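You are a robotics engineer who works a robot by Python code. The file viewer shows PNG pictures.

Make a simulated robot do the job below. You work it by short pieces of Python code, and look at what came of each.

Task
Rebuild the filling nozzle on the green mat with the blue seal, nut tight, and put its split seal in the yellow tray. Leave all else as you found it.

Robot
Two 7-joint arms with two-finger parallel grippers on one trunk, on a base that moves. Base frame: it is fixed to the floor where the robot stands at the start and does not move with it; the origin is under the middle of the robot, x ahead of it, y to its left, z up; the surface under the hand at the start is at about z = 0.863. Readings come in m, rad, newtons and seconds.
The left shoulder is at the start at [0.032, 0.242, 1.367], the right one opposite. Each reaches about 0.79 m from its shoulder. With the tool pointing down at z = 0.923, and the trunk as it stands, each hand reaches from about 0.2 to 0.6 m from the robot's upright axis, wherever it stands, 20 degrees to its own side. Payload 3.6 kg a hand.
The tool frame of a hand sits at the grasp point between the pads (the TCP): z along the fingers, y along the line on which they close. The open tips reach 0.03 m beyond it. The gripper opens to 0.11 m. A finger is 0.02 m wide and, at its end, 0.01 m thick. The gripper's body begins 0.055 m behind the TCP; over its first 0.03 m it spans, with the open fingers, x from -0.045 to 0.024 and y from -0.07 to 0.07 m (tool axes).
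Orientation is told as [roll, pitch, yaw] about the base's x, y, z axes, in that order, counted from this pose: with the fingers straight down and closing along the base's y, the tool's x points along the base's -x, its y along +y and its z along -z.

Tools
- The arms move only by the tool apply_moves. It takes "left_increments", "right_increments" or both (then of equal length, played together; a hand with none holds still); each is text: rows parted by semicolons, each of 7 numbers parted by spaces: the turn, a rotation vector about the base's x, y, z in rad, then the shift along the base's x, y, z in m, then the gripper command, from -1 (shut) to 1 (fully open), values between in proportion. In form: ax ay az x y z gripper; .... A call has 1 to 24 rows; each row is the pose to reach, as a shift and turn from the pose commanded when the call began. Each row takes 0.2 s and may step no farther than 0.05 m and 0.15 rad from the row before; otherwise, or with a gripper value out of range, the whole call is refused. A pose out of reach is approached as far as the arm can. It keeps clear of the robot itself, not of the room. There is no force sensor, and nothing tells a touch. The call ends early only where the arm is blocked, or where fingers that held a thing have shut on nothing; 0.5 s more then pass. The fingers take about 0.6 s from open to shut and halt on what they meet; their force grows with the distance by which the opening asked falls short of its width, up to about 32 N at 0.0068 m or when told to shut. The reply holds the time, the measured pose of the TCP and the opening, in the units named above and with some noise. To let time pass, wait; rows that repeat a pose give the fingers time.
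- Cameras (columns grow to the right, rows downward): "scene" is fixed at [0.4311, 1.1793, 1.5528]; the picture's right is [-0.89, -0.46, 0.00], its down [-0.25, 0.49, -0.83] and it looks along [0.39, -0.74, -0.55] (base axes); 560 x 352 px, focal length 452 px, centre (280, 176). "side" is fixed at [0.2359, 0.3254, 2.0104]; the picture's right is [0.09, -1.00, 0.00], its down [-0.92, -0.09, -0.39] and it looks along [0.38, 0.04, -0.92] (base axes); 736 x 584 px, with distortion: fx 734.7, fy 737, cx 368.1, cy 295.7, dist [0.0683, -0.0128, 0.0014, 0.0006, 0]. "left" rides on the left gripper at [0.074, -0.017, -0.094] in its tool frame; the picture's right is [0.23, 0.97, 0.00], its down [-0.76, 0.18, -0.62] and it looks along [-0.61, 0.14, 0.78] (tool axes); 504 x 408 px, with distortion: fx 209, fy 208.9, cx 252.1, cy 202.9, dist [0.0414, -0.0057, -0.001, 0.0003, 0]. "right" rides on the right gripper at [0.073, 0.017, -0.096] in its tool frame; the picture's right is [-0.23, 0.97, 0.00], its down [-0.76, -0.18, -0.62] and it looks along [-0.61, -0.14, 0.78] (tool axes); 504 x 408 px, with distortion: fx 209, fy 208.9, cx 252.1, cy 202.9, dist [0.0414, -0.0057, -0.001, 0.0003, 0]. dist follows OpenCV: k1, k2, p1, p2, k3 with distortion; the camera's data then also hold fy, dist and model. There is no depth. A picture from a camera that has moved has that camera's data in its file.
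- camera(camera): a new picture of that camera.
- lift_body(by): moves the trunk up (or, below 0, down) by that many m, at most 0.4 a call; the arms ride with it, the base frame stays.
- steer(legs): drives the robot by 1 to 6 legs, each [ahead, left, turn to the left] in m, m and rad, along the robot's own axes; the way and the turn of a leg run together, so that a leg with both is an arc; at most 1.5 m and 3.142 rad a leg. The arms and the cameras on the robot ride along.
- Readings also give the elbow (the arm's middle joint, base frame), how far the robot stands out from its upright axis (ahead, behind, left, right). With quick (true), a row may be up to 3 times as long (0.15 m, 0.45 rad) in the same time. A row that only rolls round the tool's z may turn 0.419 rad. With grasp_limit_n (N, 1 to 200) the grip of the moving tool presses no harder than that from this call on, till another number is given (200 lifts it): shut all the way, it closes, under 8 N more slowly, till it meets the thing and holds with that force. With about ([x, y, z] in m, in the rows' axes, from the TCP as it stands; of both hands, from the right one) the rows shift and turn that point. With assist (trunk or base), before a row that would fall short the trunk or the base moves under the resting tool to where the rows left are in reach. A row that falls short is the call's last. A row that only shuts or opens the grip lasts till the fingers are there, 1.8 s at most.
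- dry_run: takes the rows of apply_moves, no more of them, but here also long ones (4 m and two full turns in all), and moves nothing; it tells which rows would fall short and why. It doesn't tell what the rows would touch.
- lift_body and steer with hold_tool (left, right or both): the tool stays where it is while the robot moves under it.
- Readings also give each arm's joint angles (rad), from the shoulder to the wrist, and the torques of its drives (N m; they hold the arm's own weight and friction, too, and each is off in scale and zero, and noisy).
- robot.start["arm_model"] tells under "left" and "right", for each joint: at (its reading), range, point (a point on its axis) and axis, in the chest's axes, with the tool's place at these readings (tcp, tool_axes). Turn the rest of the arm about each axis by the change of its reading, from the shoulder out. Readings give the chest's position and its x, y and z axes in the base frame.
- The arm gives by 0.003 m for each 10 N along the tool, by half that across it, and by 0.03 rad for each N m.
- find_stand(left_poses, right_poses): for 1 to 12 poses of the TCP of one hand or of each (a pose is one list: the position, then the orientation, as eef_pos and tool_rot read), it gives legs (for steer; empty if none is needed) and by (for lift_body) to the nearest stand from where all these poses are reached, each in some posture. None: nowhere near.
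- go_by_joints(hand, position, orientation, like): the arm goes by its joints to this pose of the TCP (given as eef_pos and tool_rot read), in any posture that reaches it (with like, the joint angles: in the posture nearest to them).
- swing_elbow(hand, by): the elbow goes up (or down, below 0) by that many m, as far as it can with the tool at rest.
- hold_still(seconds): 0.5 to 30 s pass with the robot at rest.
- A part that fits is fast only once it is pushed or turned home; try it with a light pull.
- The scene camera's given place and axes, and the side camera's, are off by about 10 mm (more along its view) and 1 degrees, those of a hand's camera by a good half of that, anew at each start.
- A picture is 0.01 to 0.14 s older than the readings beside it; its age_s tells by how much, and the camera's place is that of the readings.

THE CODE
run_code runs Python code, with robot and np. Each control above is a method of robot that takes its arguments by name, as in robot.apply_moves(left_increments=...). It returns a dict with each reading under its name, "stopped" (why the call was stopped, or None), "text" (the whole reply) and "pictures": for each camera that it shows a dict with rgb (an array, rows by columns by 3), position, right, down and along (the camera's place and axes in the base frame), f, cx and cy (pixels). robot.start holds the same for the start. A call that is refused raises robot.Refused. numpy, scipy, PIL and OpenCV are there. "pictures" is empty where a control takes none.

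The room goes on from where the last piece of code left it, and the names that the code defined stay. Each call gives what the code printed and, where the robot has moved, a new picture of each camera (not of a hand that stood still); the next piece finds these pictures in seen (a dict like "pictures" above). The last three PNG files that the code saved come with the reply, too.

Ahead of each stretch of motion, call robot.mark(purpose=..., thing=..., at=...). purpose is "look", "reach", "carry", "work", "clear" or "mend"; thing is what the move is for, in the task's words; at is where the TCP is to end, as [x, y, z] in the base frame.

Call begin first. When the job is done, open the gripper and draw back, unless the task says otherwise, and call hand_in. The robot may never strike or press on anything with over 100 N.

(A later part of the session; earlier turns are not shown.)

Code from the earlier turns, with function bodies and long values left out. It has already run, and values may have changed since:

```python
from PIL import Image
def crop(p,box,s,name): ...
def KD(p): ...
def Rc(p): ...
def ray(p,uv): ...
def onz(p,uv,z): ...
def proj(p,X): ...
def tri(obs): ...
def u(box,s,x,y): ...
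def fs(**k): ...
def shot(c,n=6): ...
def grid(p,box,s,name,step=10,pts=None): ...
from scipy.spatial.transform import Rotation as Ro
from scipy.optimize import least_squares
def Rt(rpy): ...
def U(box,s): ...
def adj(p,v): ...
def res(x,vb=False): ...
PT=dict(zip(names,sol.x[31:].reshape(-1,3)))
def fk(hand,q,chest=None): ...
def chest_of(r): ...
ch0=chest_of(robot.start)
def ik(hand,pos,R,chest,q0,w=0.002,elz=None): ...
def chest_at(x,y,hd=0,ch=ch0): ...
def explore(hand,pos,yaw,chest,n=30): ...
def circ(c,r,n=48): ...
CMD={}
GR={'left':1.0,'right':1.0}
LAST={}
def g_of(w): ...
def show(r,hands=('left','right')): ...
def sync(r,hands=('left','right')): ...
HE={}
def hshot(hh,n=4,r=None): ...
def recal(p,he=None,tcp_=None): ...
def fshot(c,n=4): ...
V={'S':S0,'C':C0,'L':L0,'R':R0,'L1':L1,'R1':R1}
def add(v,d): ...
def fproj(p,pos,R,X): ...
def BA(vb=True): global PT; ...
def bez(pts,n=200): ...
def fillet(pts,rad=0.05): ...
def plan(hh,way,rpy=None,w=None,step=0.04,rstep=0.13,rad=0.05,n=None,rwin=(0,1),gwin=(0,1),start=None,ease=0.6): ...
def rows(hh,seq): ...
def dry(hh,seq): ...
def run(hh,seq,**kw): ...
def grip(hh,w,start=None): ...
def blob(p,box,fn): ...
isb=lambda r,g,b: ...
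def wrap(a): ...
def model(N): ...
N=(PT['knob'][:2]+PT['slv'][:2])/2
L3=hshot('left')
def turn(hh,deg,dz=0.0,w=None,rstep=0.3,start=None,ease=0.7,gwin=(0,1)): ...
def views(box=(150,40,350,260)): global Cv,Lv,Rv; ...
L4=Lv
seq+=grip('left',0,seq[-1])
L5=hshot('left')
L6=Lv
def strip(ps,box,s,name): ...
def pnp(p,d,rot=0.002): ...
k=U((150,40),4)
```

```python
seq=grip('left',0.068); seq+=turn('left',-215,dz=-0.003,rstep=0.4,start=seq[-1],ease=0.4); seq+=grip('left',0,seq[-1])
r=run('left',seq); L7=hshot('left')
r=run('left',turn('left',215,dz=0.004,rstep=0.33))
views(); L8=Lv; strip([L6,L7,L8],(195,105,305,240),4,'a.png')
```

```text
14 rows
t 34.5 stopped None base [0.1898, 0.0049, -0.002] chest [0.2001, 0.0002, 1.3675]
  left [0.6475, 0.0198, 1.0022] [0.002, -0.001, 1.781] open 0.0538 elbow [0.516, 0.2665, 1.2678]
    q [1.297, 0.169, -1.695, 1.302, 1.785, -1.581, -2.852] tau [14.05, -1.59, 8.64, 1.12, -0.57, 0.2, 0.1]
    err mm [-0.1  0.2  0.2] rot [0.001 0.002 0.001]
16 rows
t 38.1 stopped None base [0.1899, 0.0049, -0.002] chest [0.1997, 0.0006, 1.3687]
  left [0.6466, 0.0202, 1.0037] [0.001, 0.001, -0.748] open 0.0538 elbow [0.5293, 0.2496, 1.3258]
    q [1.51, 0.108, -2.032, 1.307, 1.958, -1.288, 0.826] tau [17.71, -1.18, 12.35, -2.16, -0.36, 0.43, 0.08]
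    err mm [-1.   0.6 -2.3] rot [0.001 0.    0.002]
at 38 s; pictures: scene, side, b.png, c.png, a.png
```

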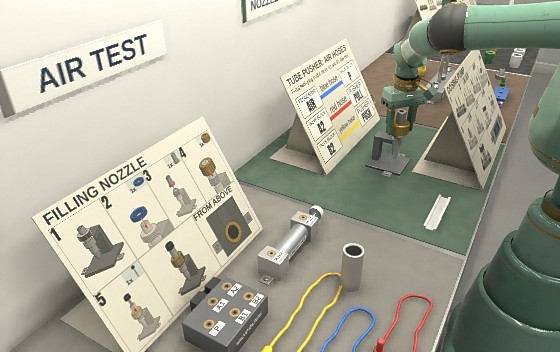

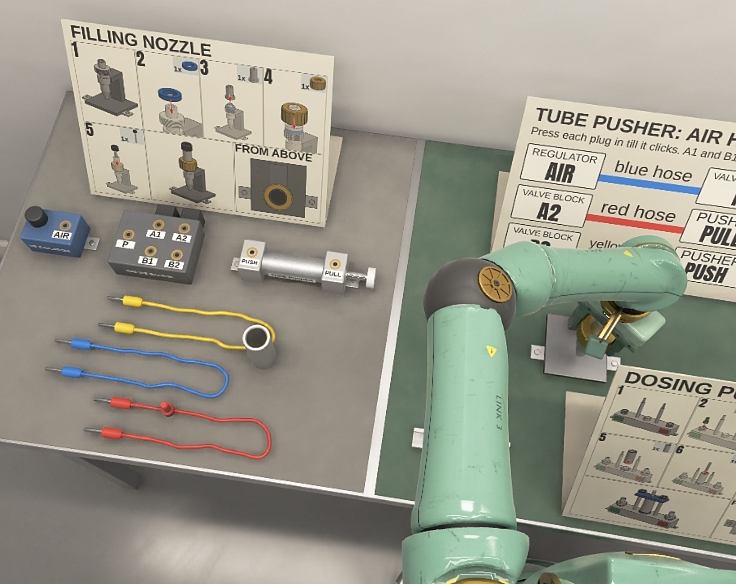

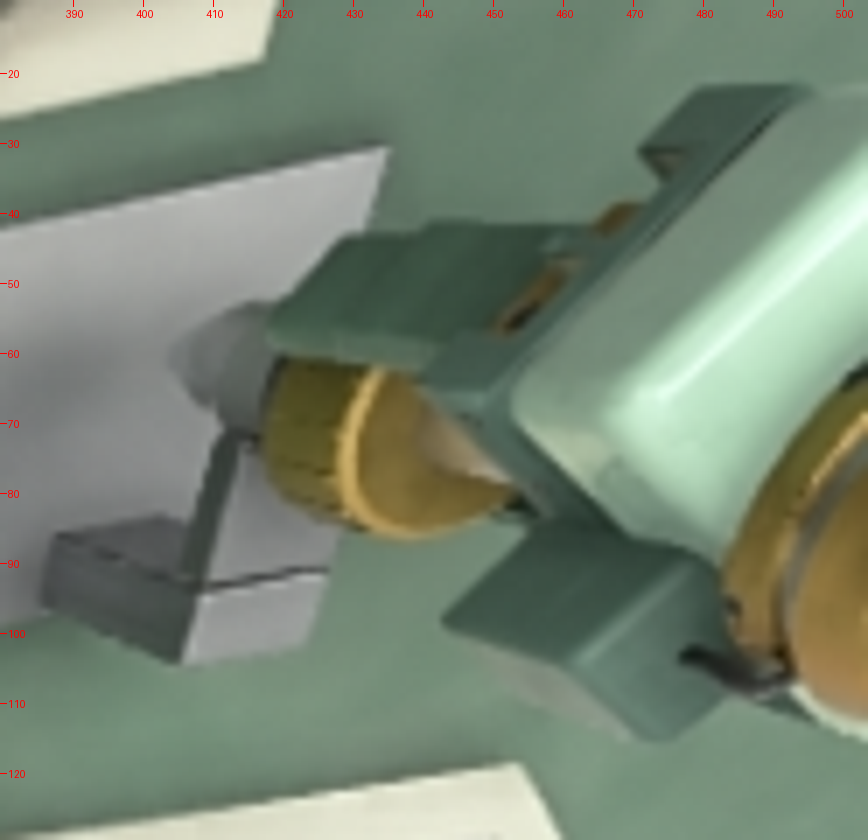

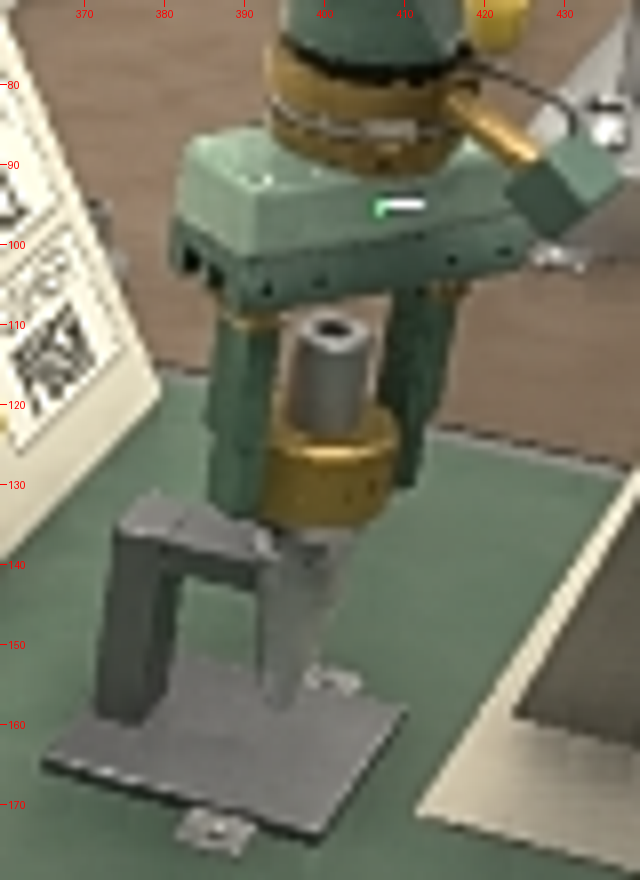

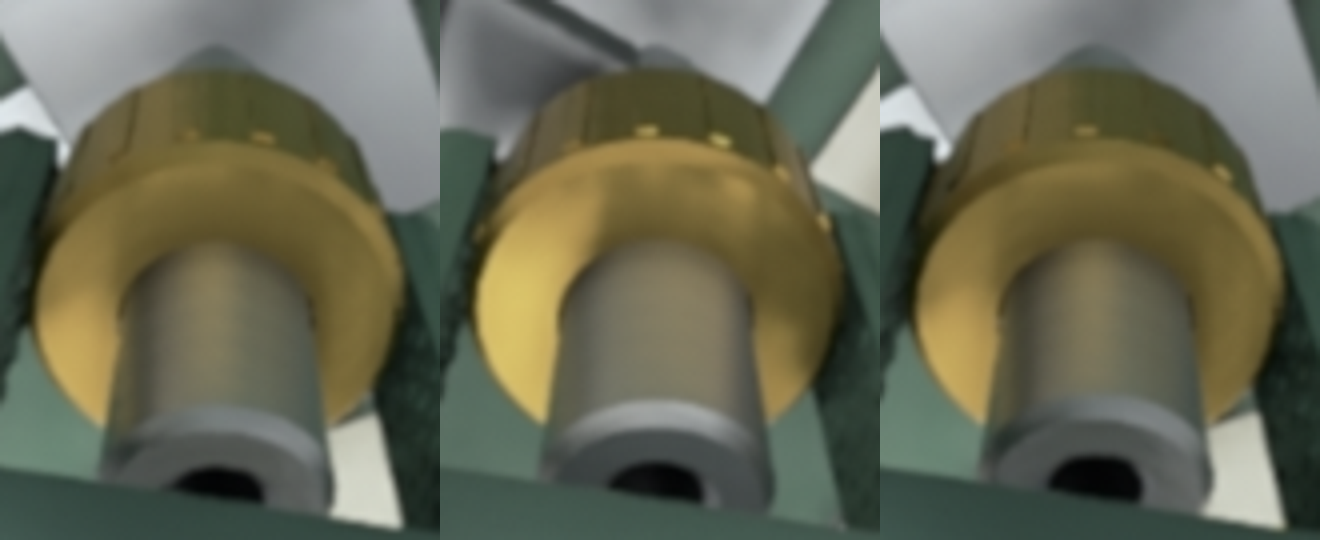

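```python
seq=grip('left',0.068); seq+=turn('left',-215,dz=-0.003,rstep=0.4,start=seq[-1],ease=0.4); seq+=grip('left',0,seq[-1])
r=run('left',seq); L9=hshot('left')
r=run('left',turn('left',215,dz=0.0045,rstep=0.33))
views(); L10=Lv; strip([L8,L9,L10],(195,105,305,240),4,'a.png')
```

```text
14 rows
t 42.3 stopped None base [0.1899, 0.0049, -0.002] chest [0.2012, -0.0013, 1.3671]
  left [0.6474, 0.0195, 1.0025] [-0.001, -0.001, 1.779] open 0.054 elbow [0.5142, 0.2649, 1.273]
    q [1.299, 0.169, -1.695, 1.306, 1.785, -1.585, -2.848] tau [14.04, -0.29, 8.82, 1.51, -0.32, -0.26, 0.06]
    err mm [-0.2 -0.1 -0.5] rot [ 0.001 -0.001 -0.001]
16 rows
t 45.9 stopped None base [0.1899, 0.0049, -0.002] chest [0.2015, -0.0004, 1.3677]
  left [0.6469, 0.0209, 1.0028] [-0.002, -0.002, -0.751] open 0.054 elbow [0.5326, 0.248, 1.3234]
    q [1.511, 0.113, -2.03, 1.316, 1.957, -1.286, 0.826] tau [18.57, -1.25, 12.65, -1.26, -0.5, 0.44, 0.07]
    err mm [-0.7  1.3 -4.7] rot [-0.003 -0.    -0.001]
at 46 s; pictures: scene, side, b.png, c.png, a.png
```

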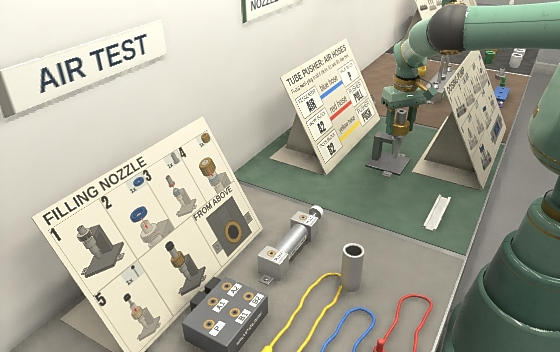

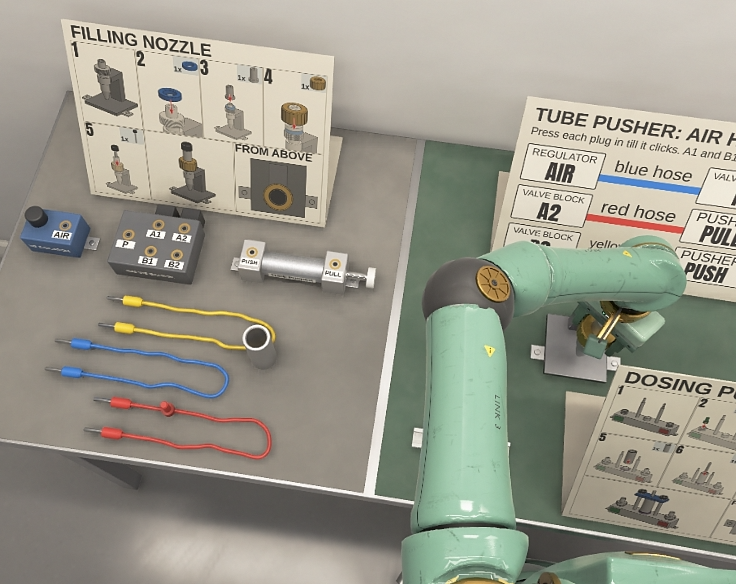

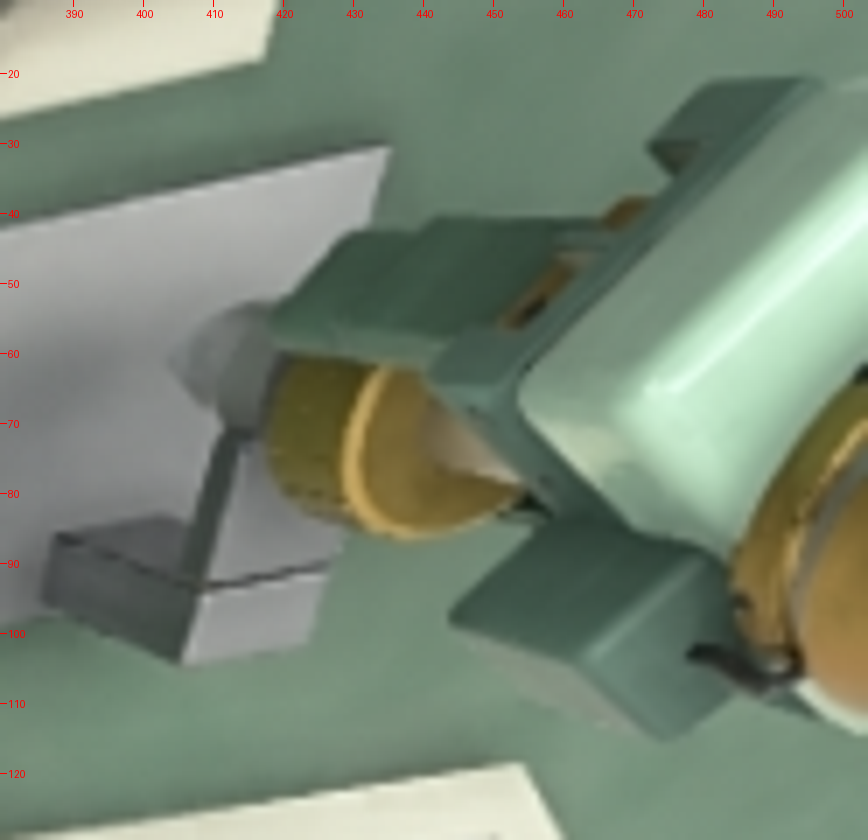

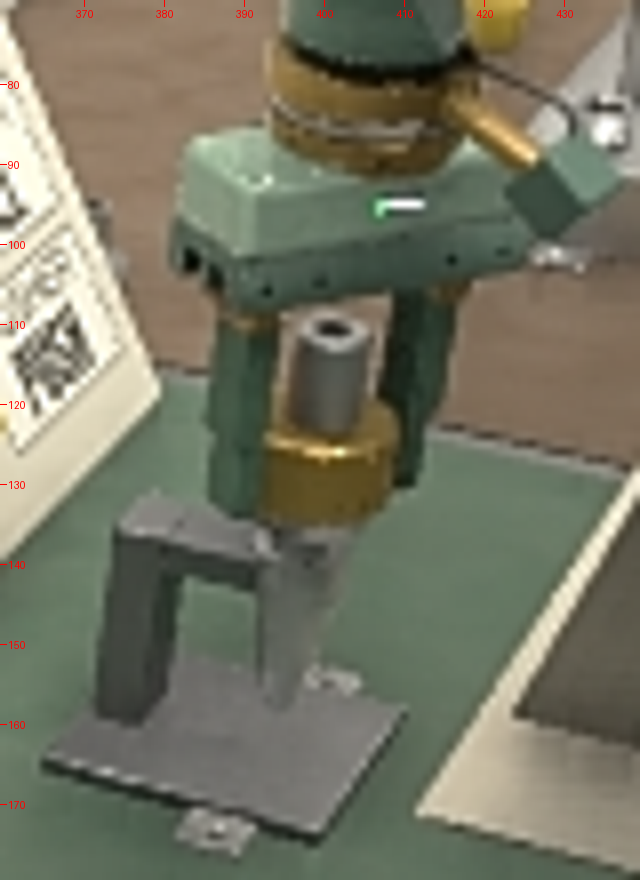

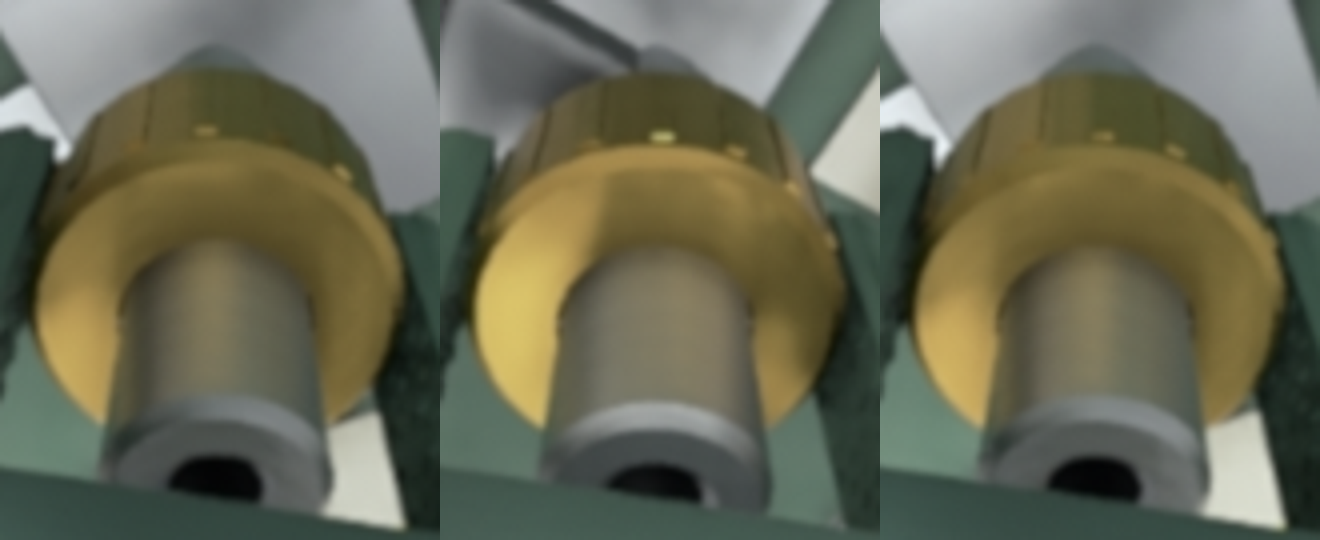

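```python
def unscrew(back,up):
    global La,Lb,r
    seq=grip('left',0.068); seq+=turn('left',-215,dz=back,rstep=0.41,start=seq[-1],ease=0.3); seq+=grip('left',0,seq[-1])
    r=run('left',seq); La=hshot('left')
    r=run('left',turn('left',215,dz=up,rstep=0.38,ease=0.5))
    prev=Lv; views(); Lb=Lv; strip([prev,La,Lb],(195,105,305,240),4,'a.png')
unscrew(-0.0025,0.004)
```

```text
13 rows
t 49.8 stopped None base [0.1898, 0.0049, -0.002] chest [0.1995, -0.0002, 1.3673]
  left [0.6483, 0.0183, 1.0052] [0.004, 0.0, 1.779] open 0.0535 elbow [0.5167, 0.2681, 1.2699]
    q [1.285, 0.173, -1.669, 1.306, 1.784, -1.607, -2.847] tau [14.82, 0.31, 9.39, 1.01, -0.84, -0.25, 0.0]
    err mm [ 0.7 -1.3  0.2] rot [-0.001  0.004 -0.001]
13 rows
t 52.8 stopped None base [0.1898, 0.0049, -0.002] chest [0.1996, -0.0003, 1.3699]
  left [0.6485, 0.0198, 1.0062] [0.004, 0.004, -0.752] open 0.0535 elbow [0.5305, 0.248, 1.3294]
    q [1.518, 0.106, -2.035, 1.312, 1.965, -1.292, 0.827] tau [17.16, -1.59, 12.5, -1.43, -0.26, 0.77, 0.07]
    err mm [ 0.9  0.2 -2.8] rot [ 0.006  0.    -0.002]
at 53 s; pictures: scene, side, b.png, c.png, a.png
```

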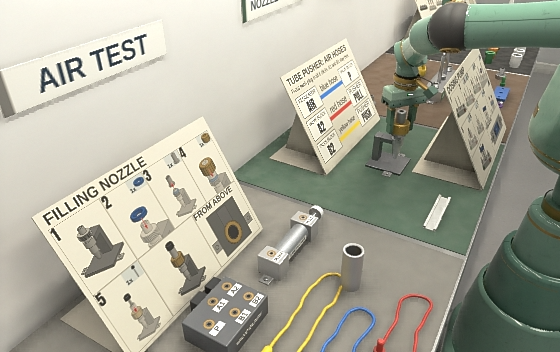

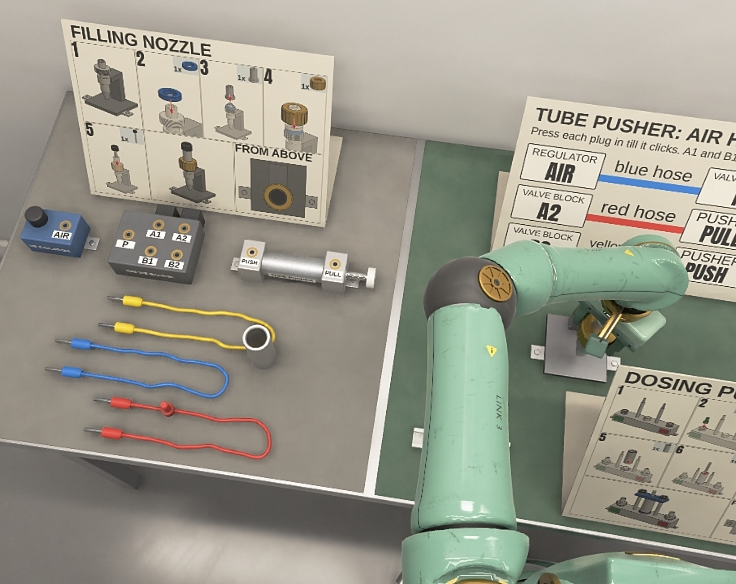

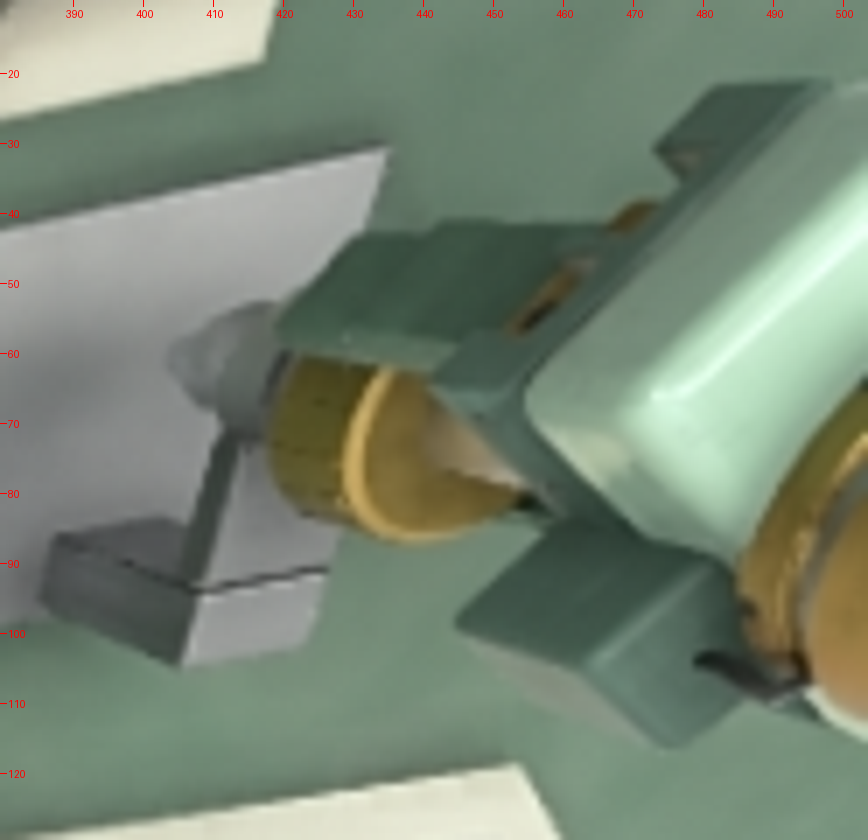

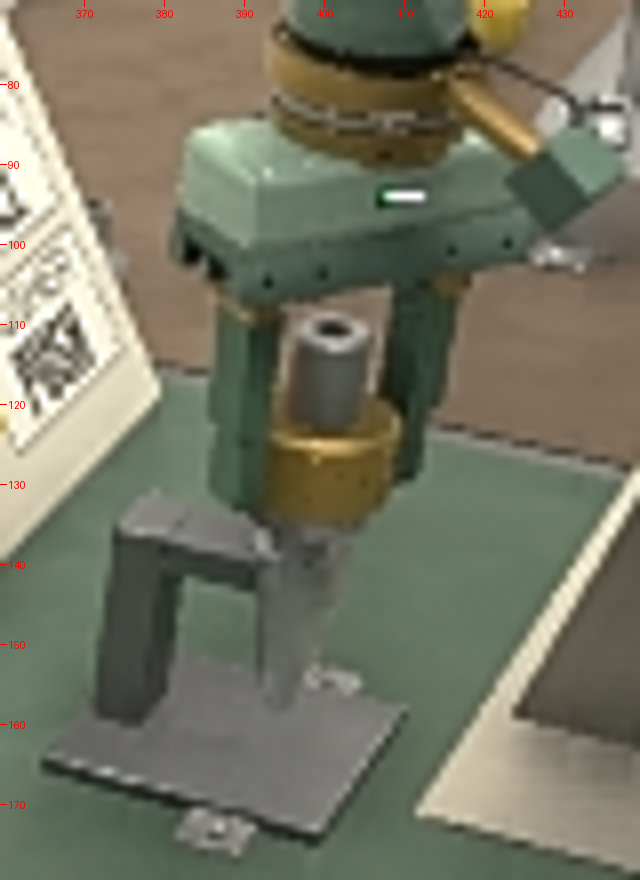

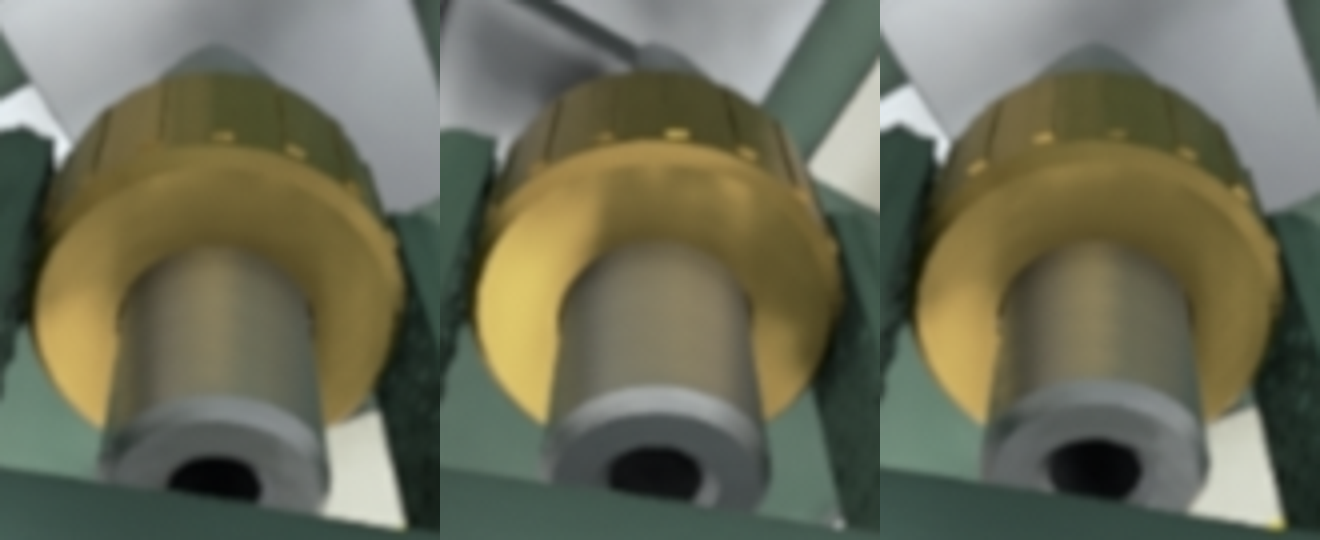

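```python
L12=Lv
unscrew(-0.003,0.0045)
```

```text
13 rows
t 56.7 stopped None base [0.1898, 0.0049, -0.002] chest [0.199, -0.0003, 1.3678]
  left [0.6476, 0.0194, 1.005] [0.0, 0.005, 1.777] open 0.0523 elbow [0.5128, 0.2668, 1.2648]
    q [1.281, 0.175, -1.662, 1.311, 1.775, -1.611, -2.847] tau [14.84, -1.27, 9.79, 1.83, -0.58, 0.26, 0.03]
    err mm [ 0.  -0.2 -1. ] rot [-0.005 -0.001 -0.003]
13 rows
t 59.8 stopped None base [0.1899, 0.0049, -0.002] chest [0.2005, 0.0001, 1.3678]
  left [0.6467, 0.0198, 1.0088] [0.0, -0.001, -0.751] open 0.0523 elbow [0.5302, 0.2532, 1.3309]
    q [1.527, 0.113, -2.028, 1.323, 1.97, -1.295, 0.829] tau [14.6, -0.49, 9.73, -0.53, -0.04, 0.02, -0.07]
    err mm [-0.9  0.2 -1.7] rot [-0.001 -0.001 -0.001]
at 60 s; pictures: scene, side, b.png, c.png, a.png
```

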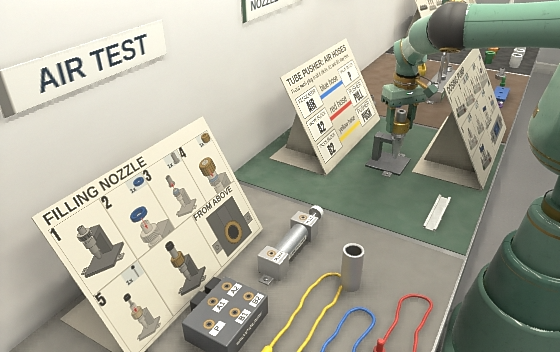

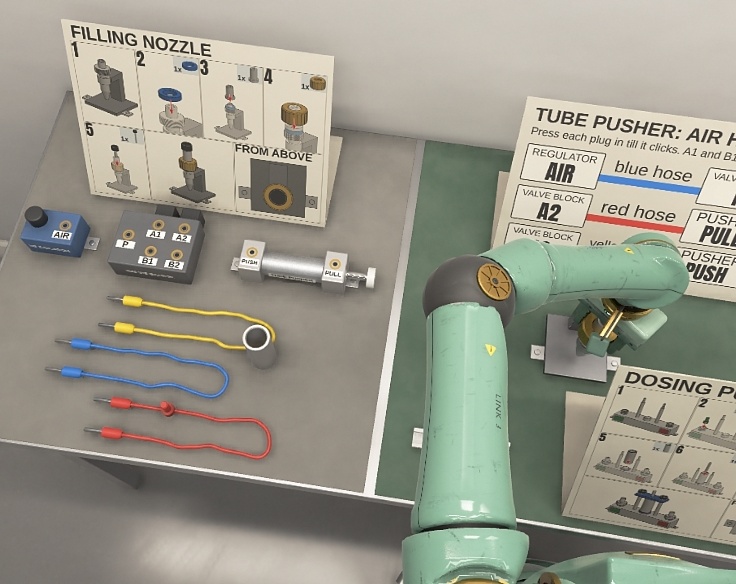

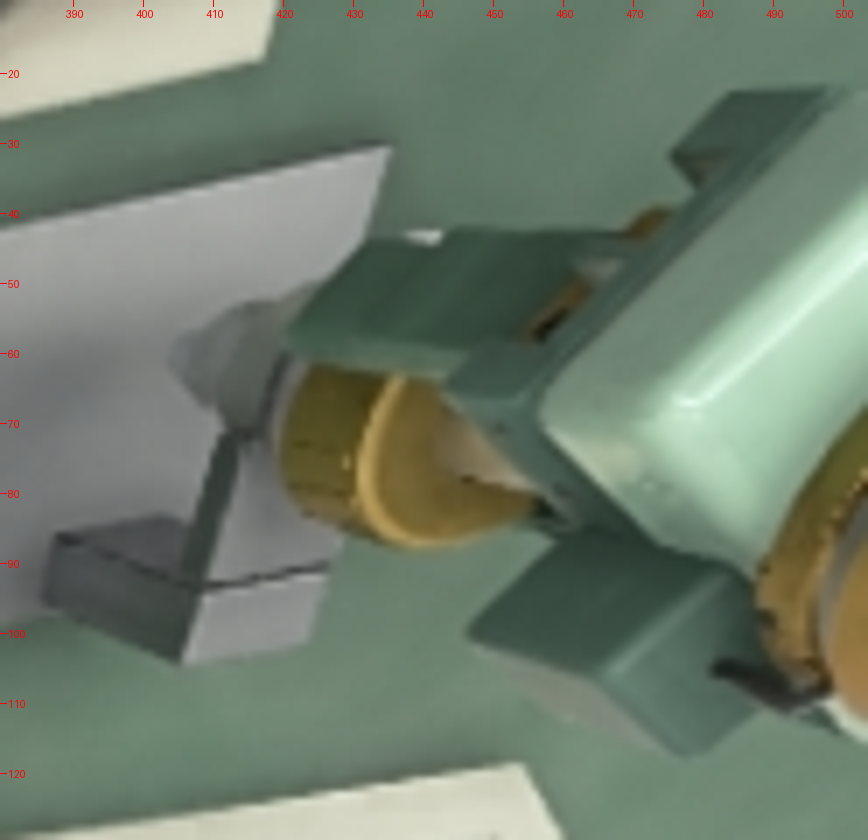

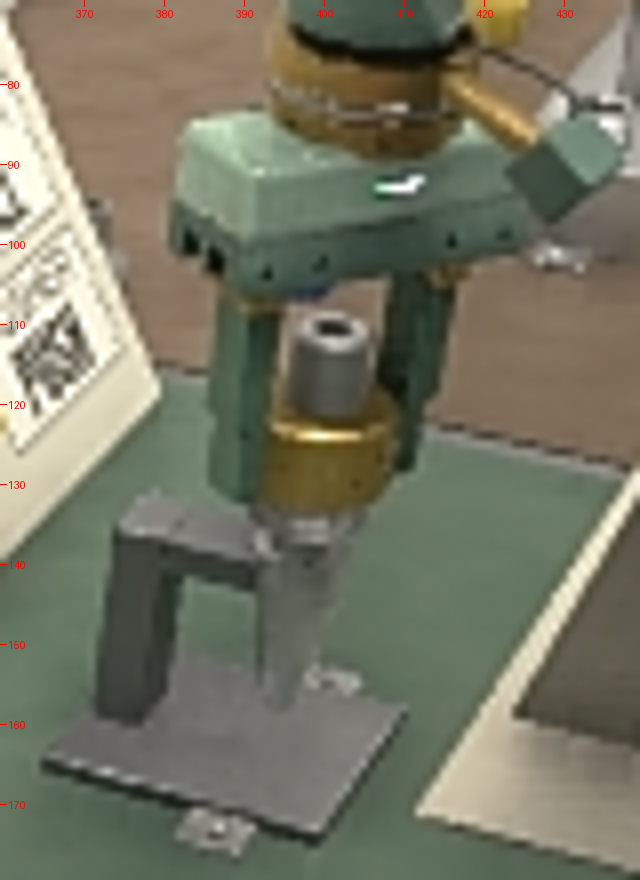

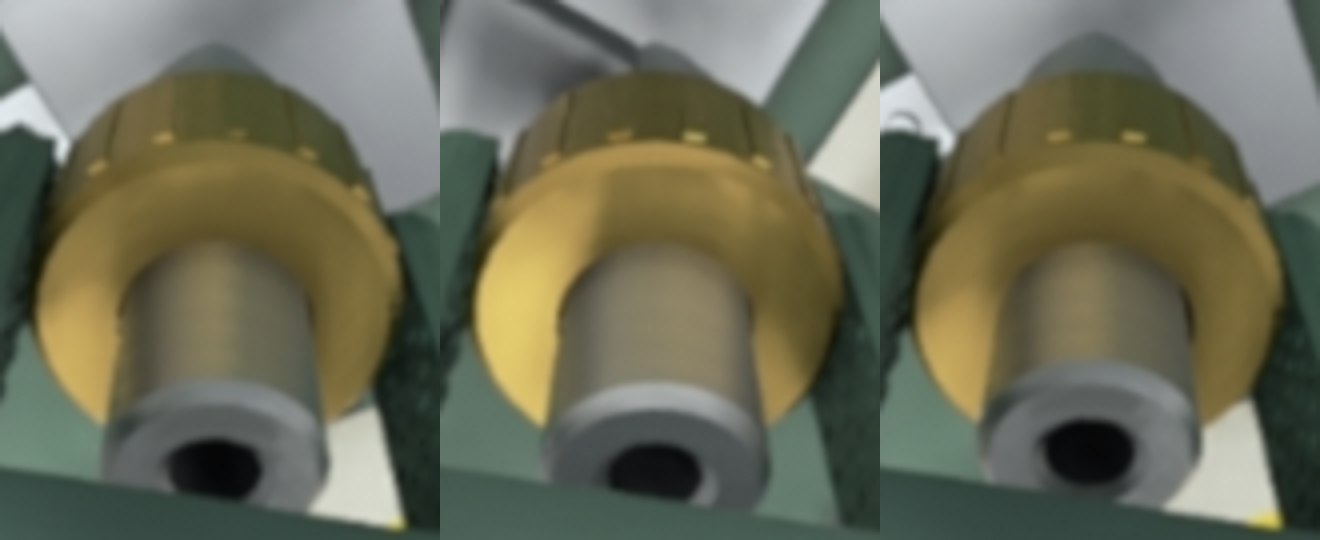

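```python
LNUT=Lv; NUT_FREE=CMD['left']; LNUT_ON=La
NP=np.array([0.61,0.20]); SP=np.array([0.665,0.145])
robot.mark(purpose='carry',thing='nozzle nut',at=[*NP,0.894])
Nn=N+[-0.0004,-0.0004]
r=run('left',plan('left',[[*Nn,1.015],[*Nn,1.082]],step=0.02,rad=0.002))
views((150,20,350,240)); LNUT_UP=Lv
```

```text
5 rows
t 61.3 stopped None base [0.1899, 0.0049, -0.002] chest [0.2005, 0.0002, 1.3678]
  left [0.6477, 0.0186, 1.083] [0.0, -0.001, -0.749] open 0.0523 elbow [0.5297, 0.2662, 1.3765]
    q [1.674, 0.157, -1.977, 1.435, 2.101, -1.408, 0.892] tau [14.94, -0.18, 9.96, -1.16, -0.02, 0.0, 0.01]
    err mm [ 0.5 -0.6  1. ] rot [-0.001 -0.001  0.001]
at 61 s; pictures: scene, left, side, a.png, b.png, c.png
```

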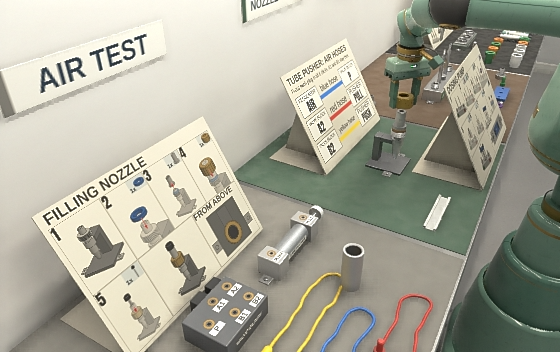

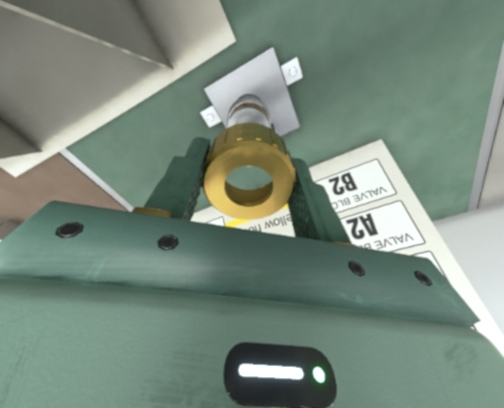

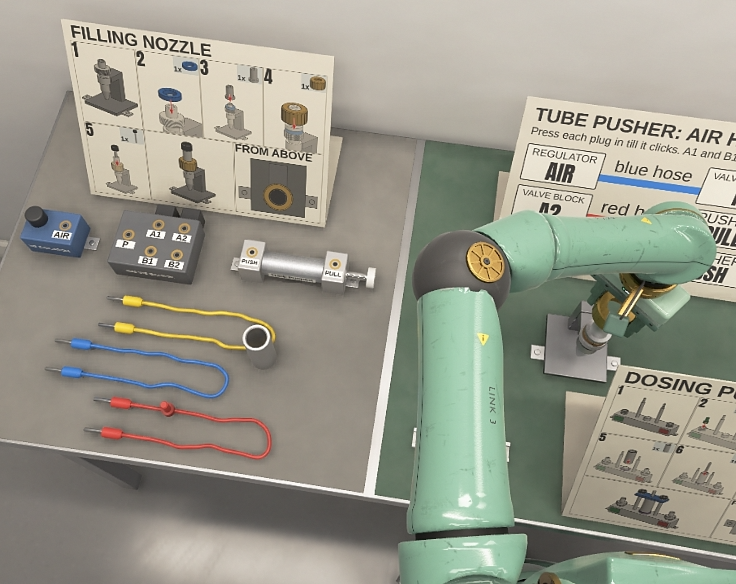

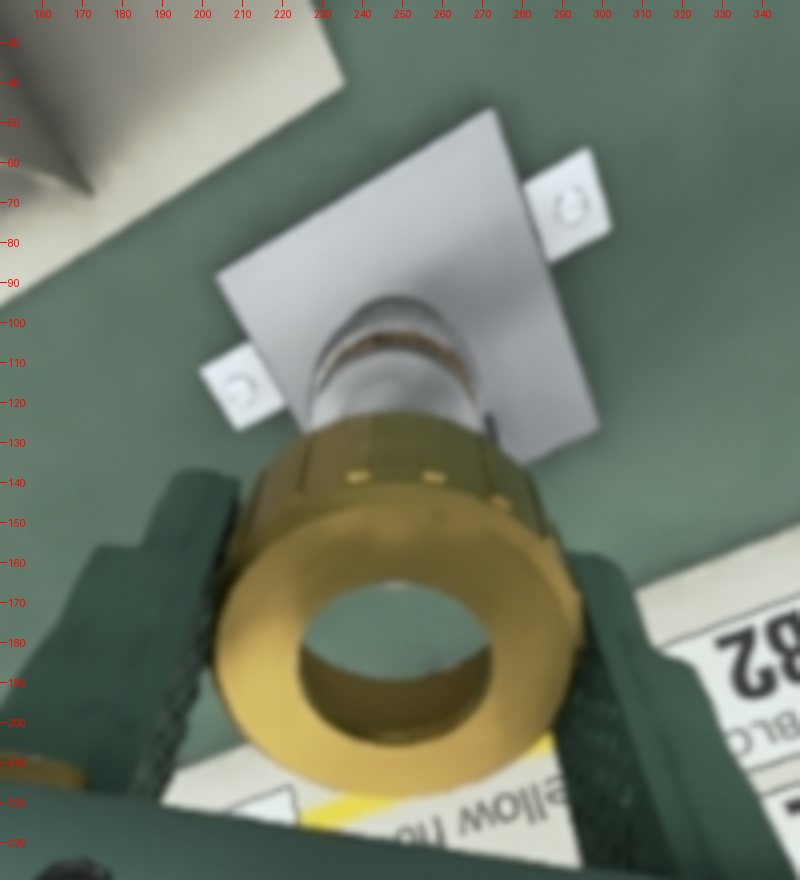

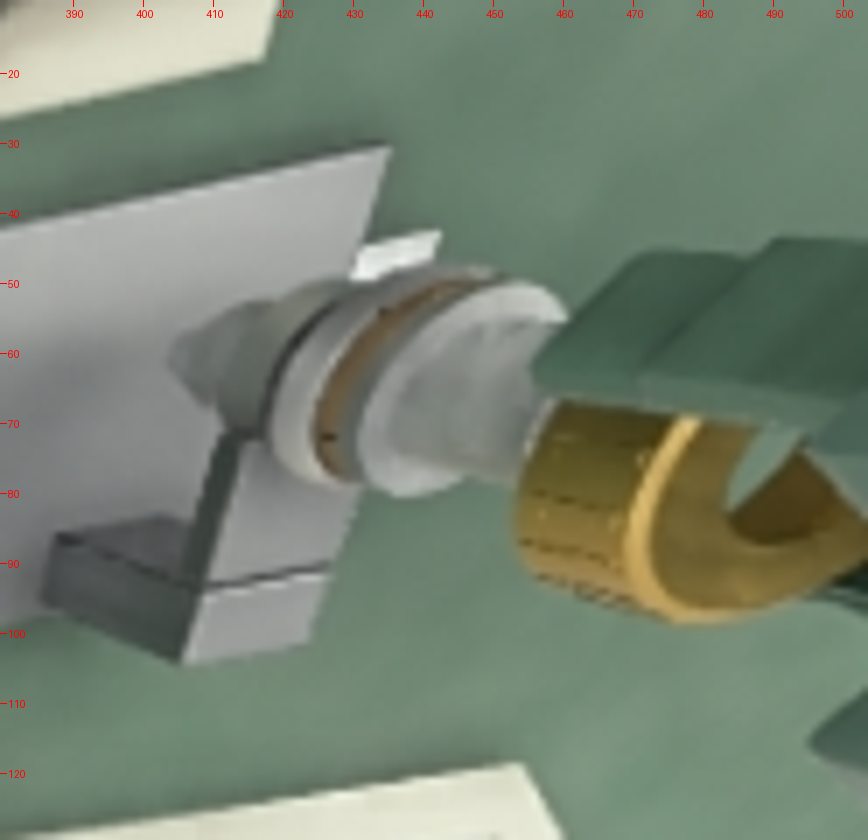

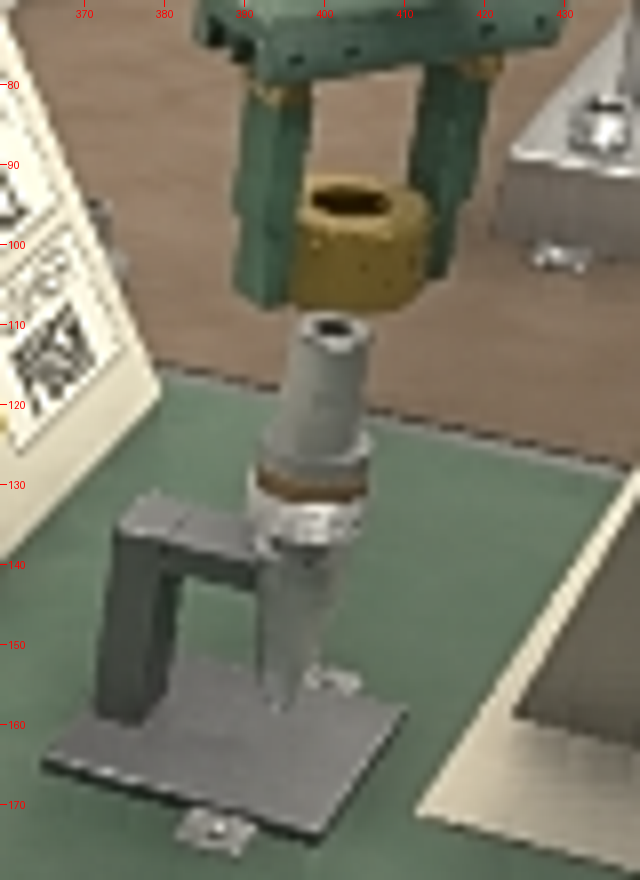

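```python
V['L3']=LNUT_UP; k=U((150,20),4)
add('L3',{'plFR':k(215,275),'plFL':k(493,107),'plBL':k(600,427),'tabL':k(571,205),'tabR':k(241,389),'cardBL':k(346,83)})
RS_=Rv; CS_=Cv
seq=plan('left',[[*NP,1.085],[*NP,0.905]],step=0.045,rad=0.07); seq+=plan('left',[*NP,0.895],step=0.005,start=seq[-1],ease=0)
r=run('left',seq)
LNUT_DN=hshot('left'); R7=hshot('right'); C7=fshot('scene'); S7=fshot('side')
def model(N): return np.vstack([circ([*N,z],r) for z,r in [(1.0325,0.0135),(0.988,0.019),(0.983,0.019),(0.976,0.019),(0.976,0.021),(0.963,0.021)]])
grid(R7,(390,30,490,100),11,'a.png',10,proj(R7,model(N)))
grid(C7,(370,100,430,200),10,'b.png',10,proj(C7,model(N)))
strip([LNUT_UP,LNUT_DN],(170,90,330,240),4,'c.png')
```

```text
13 rows
t 64.4 stopped None base [0.1899, 0.0049, -0.002] chest [0.2005, 0.0003, 1.3676]
  left [0.609, 0.199, 0.8945] [0.0, -0.001, -0.749] open 0.0523 elbow [0.4852, 0.3835, 1.2745]
    q [1.321, 0.541, -2.108, 1.484, 1.606, -1.033, 0.625] tau [13.14, 0.05, 8.16, 1.45, -0.04, 0.03, 0.02]
    err mm [-1.  -1.  -0.5] rot [-0.001 -0.001  0.001]
at 64 s; pictures: scene, left, side, a.png, b.png, c.png
```

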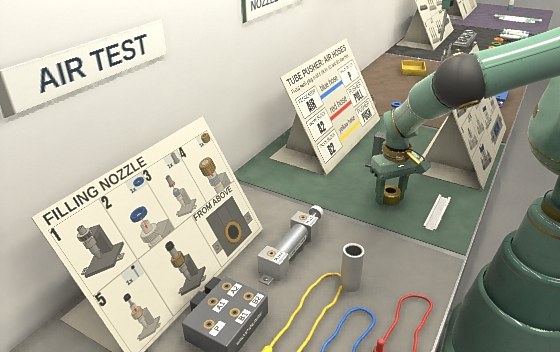

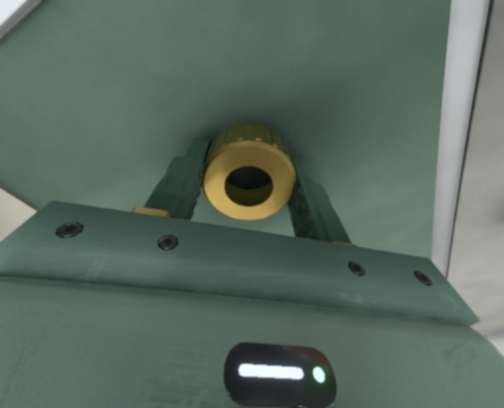

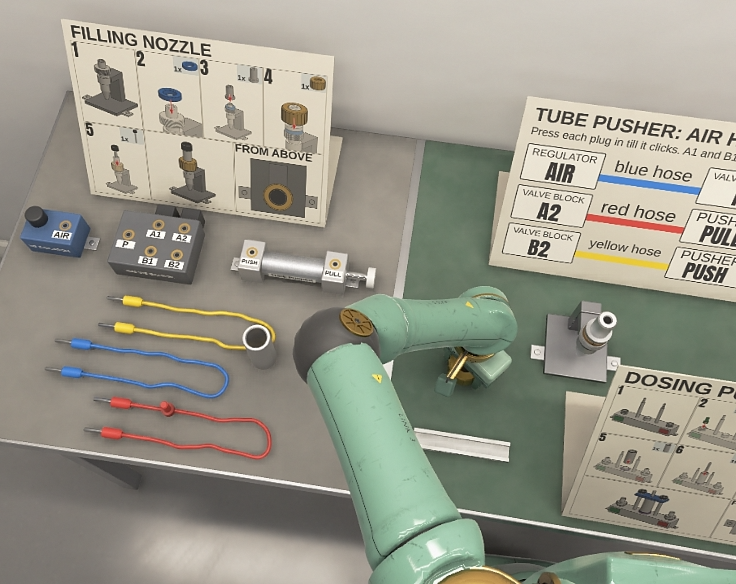

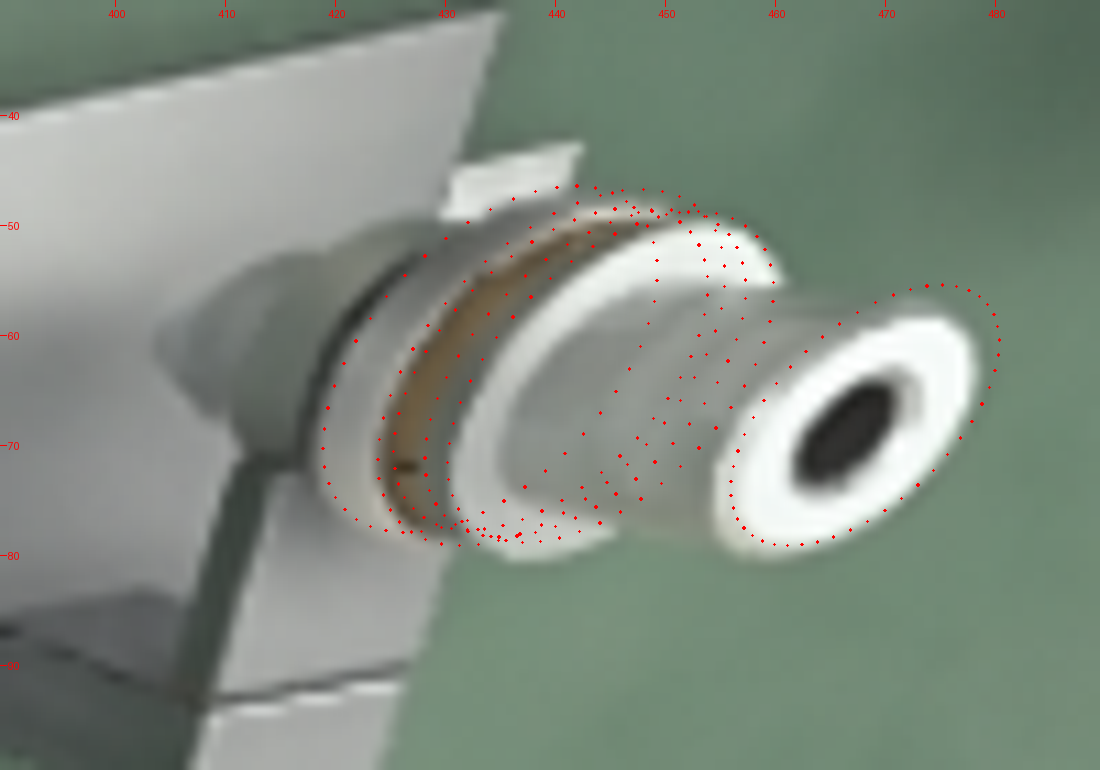

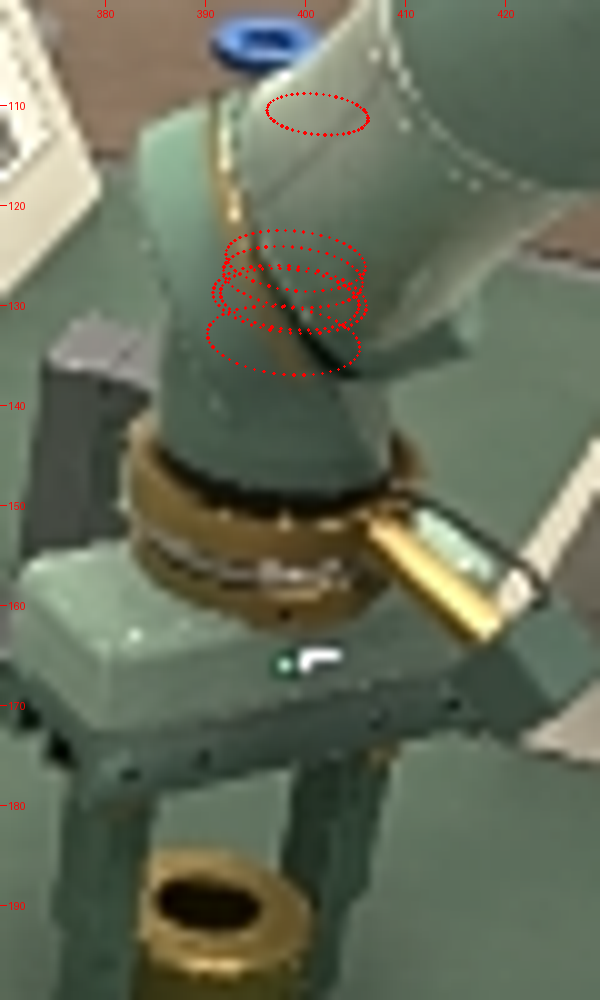

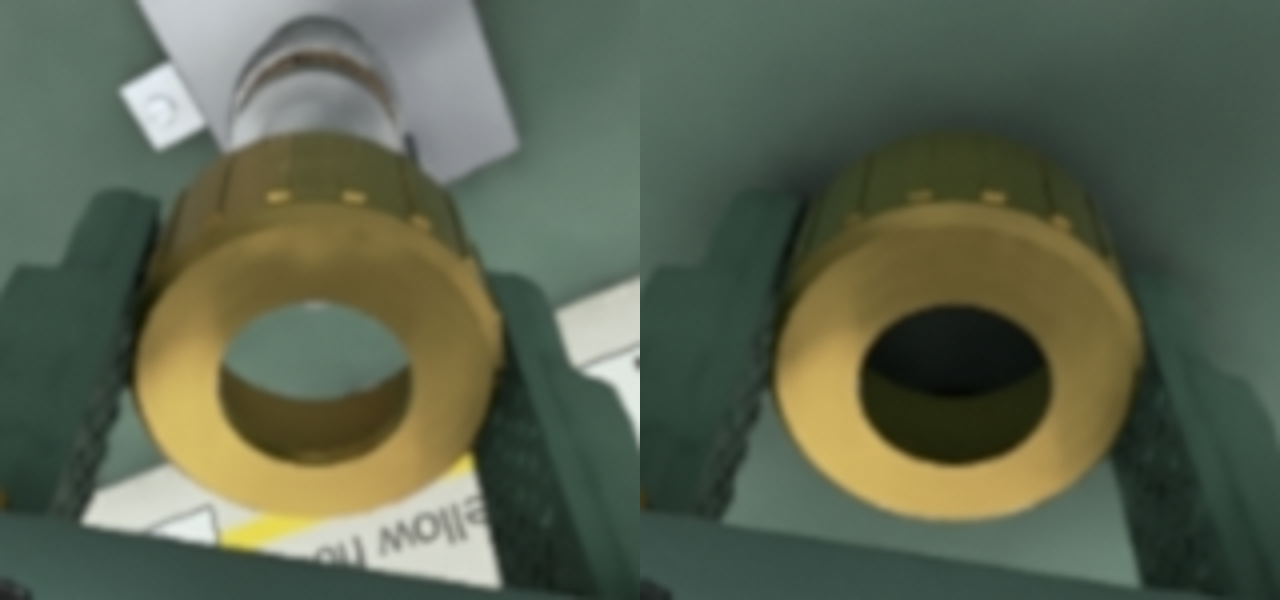

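```python
def jac(hh,q,chest):
    p,T,pts=fk(hh,q,chest); J=[];Je=[];Jw=[];Jr=[]
    for i in range(7):
        qq=np.array(q,float); qq[i]+=1e-5; p2,T2,pts2=fk(hh,qq,chest)
        J.append((p2+T2[:,2]*0.025-p-T[:,2]*0.025)/1e-5); Je.append((pts2[3]-pts[3])/1e-5); Jw.append((pts2[5]-pts[5])/1e-5)
    return np.array(J),np.array(Je),np.array(Jw)
FREE={'left':[([0.878,-0.41,0.506,1.485,0.557,-2.861,0.813],[12.98,-1.68,-6.69,5.13,-0.02,0.11,0]),([0.876,-0.41,0.504,1.484,0.557,-2.859,0.813],[12.49,-1.49,-6.7,5.65,-0.01,0.1,-0.03]),
([1.489,0.216,-1.662,1.445,2.004,-1.731,-2.735],[14.24,-0.96,10.03,0.97,0,0.1,0.03]),([1.527,0.113,-2.028,1.323,1.97,-1.295,0.829],[14.6,-0.49,9.73,-0.53,-0.04,0.02,-0.07]),([1.674,0.157,-1.977,1.435,2.101,-1.408,0.892],[14.94,-0.18,9.96,-1.16,-0.02,0,0.01])],
'right':[([1.695,0.787,-1.609,1.831,-2.126,1.923,-2.721],[12.83,0.05,6.2,-0.1,0,0.1,0]),([1.454,0.096,-1.611,1.333,-2.264,1.789,-2.159],[15.04,0.19,5.95,0.84,-0.05,0.11,-0.1]),([1.644,0.108,-1.546,1.372,-2.18,1.963,-2.225],[16.21,0.41,5.99,0.18,0.08,0.08,-0.04]),([1.932,0.953,-1.667,1.817,-2.053,2.084,-2.978],[12.58,-1.03,5.73,-1.18,-0.12,0.2,-0.14])]}
GM={}
for hh in FREE:
    D=[(jac(hh,q,ch0),np.array(t)) for q,t in FREE[hh]]
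    f=lambda x:np.concatenate([((J[1][:,2]*x[0]+J[2][:,2]*x[1])*(1+x[2:9])+x[9:16]-t)/0.25 for J,t in D]+[x[2:9]/0.1,x[9:16]/1.0,[(x[0]-15)/15]])
    s=least_squares(f,np.r_[15,20,np.zeros(14)]); GM[hh]=s.x; print(s.x.round(2),np.abs(s.fun).max())
def force(hh,r=None):
    r=r or LAST; J=jac(hh,r[hh+'_joint angles'],chest_of(r)); x=GM[hh]
    e=np.array(r[hh+'_joint torques'])-((J[1][:,2]*x[0]+J[2][:,2]*x[1])*(1+x[2:9])+x[9:16]); w=1/np.array([.4,.4,.4,.4,.1,.1,.1])
    return (-np.linalg.lstsq(J[0]*w[:,None],e*w,rcond=None)[0]).round(1)
print('force on tool',force('left'))
r=run('left',plan('left',[*NP,0.892],step=0.005,ease=0)); print(force('left'))
```

```text
[31.96 24.63 -0.2  -0.27  0.26  0.05 -0.    0.    0.   -2.07 -0.15 -0.14
  0.14 -0.02  0.07 -0.01] 3.276782143948722
[22.01 17.9   0.05 -0.09 -0.01  0.03  0.    0.   -0.    0.16  0.53 -0.1
  0.17 -0.02  0.12 -0.07] 2.843654680317691
force on tool [ 0.2  0.1 -1.9]
1 rows
t 64.7 stopped None base [0.1899, 0.0049, -0.002] chest [0.2003, 0.0002, 1.3677]
  left [0.6107, 0.1998, 0.8928] [-0.001, 0.003, -0.751] open 0.0523 elbow [0.4827, 0.3782, 1.273]
    q [1.316, 0.538, -2.108, 1.473, 1.606, -1.031, 0.62] tau [11.11, -0.01, 7.79, 0.56, 0.05, 0.39, 0.05]
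    err mm [ 0.7 -0.2  0.8] rot [ 0.001  0.003 -0.001]
[-0.9  1.5  4.2]
at 65 s; pictures: scene, side
```

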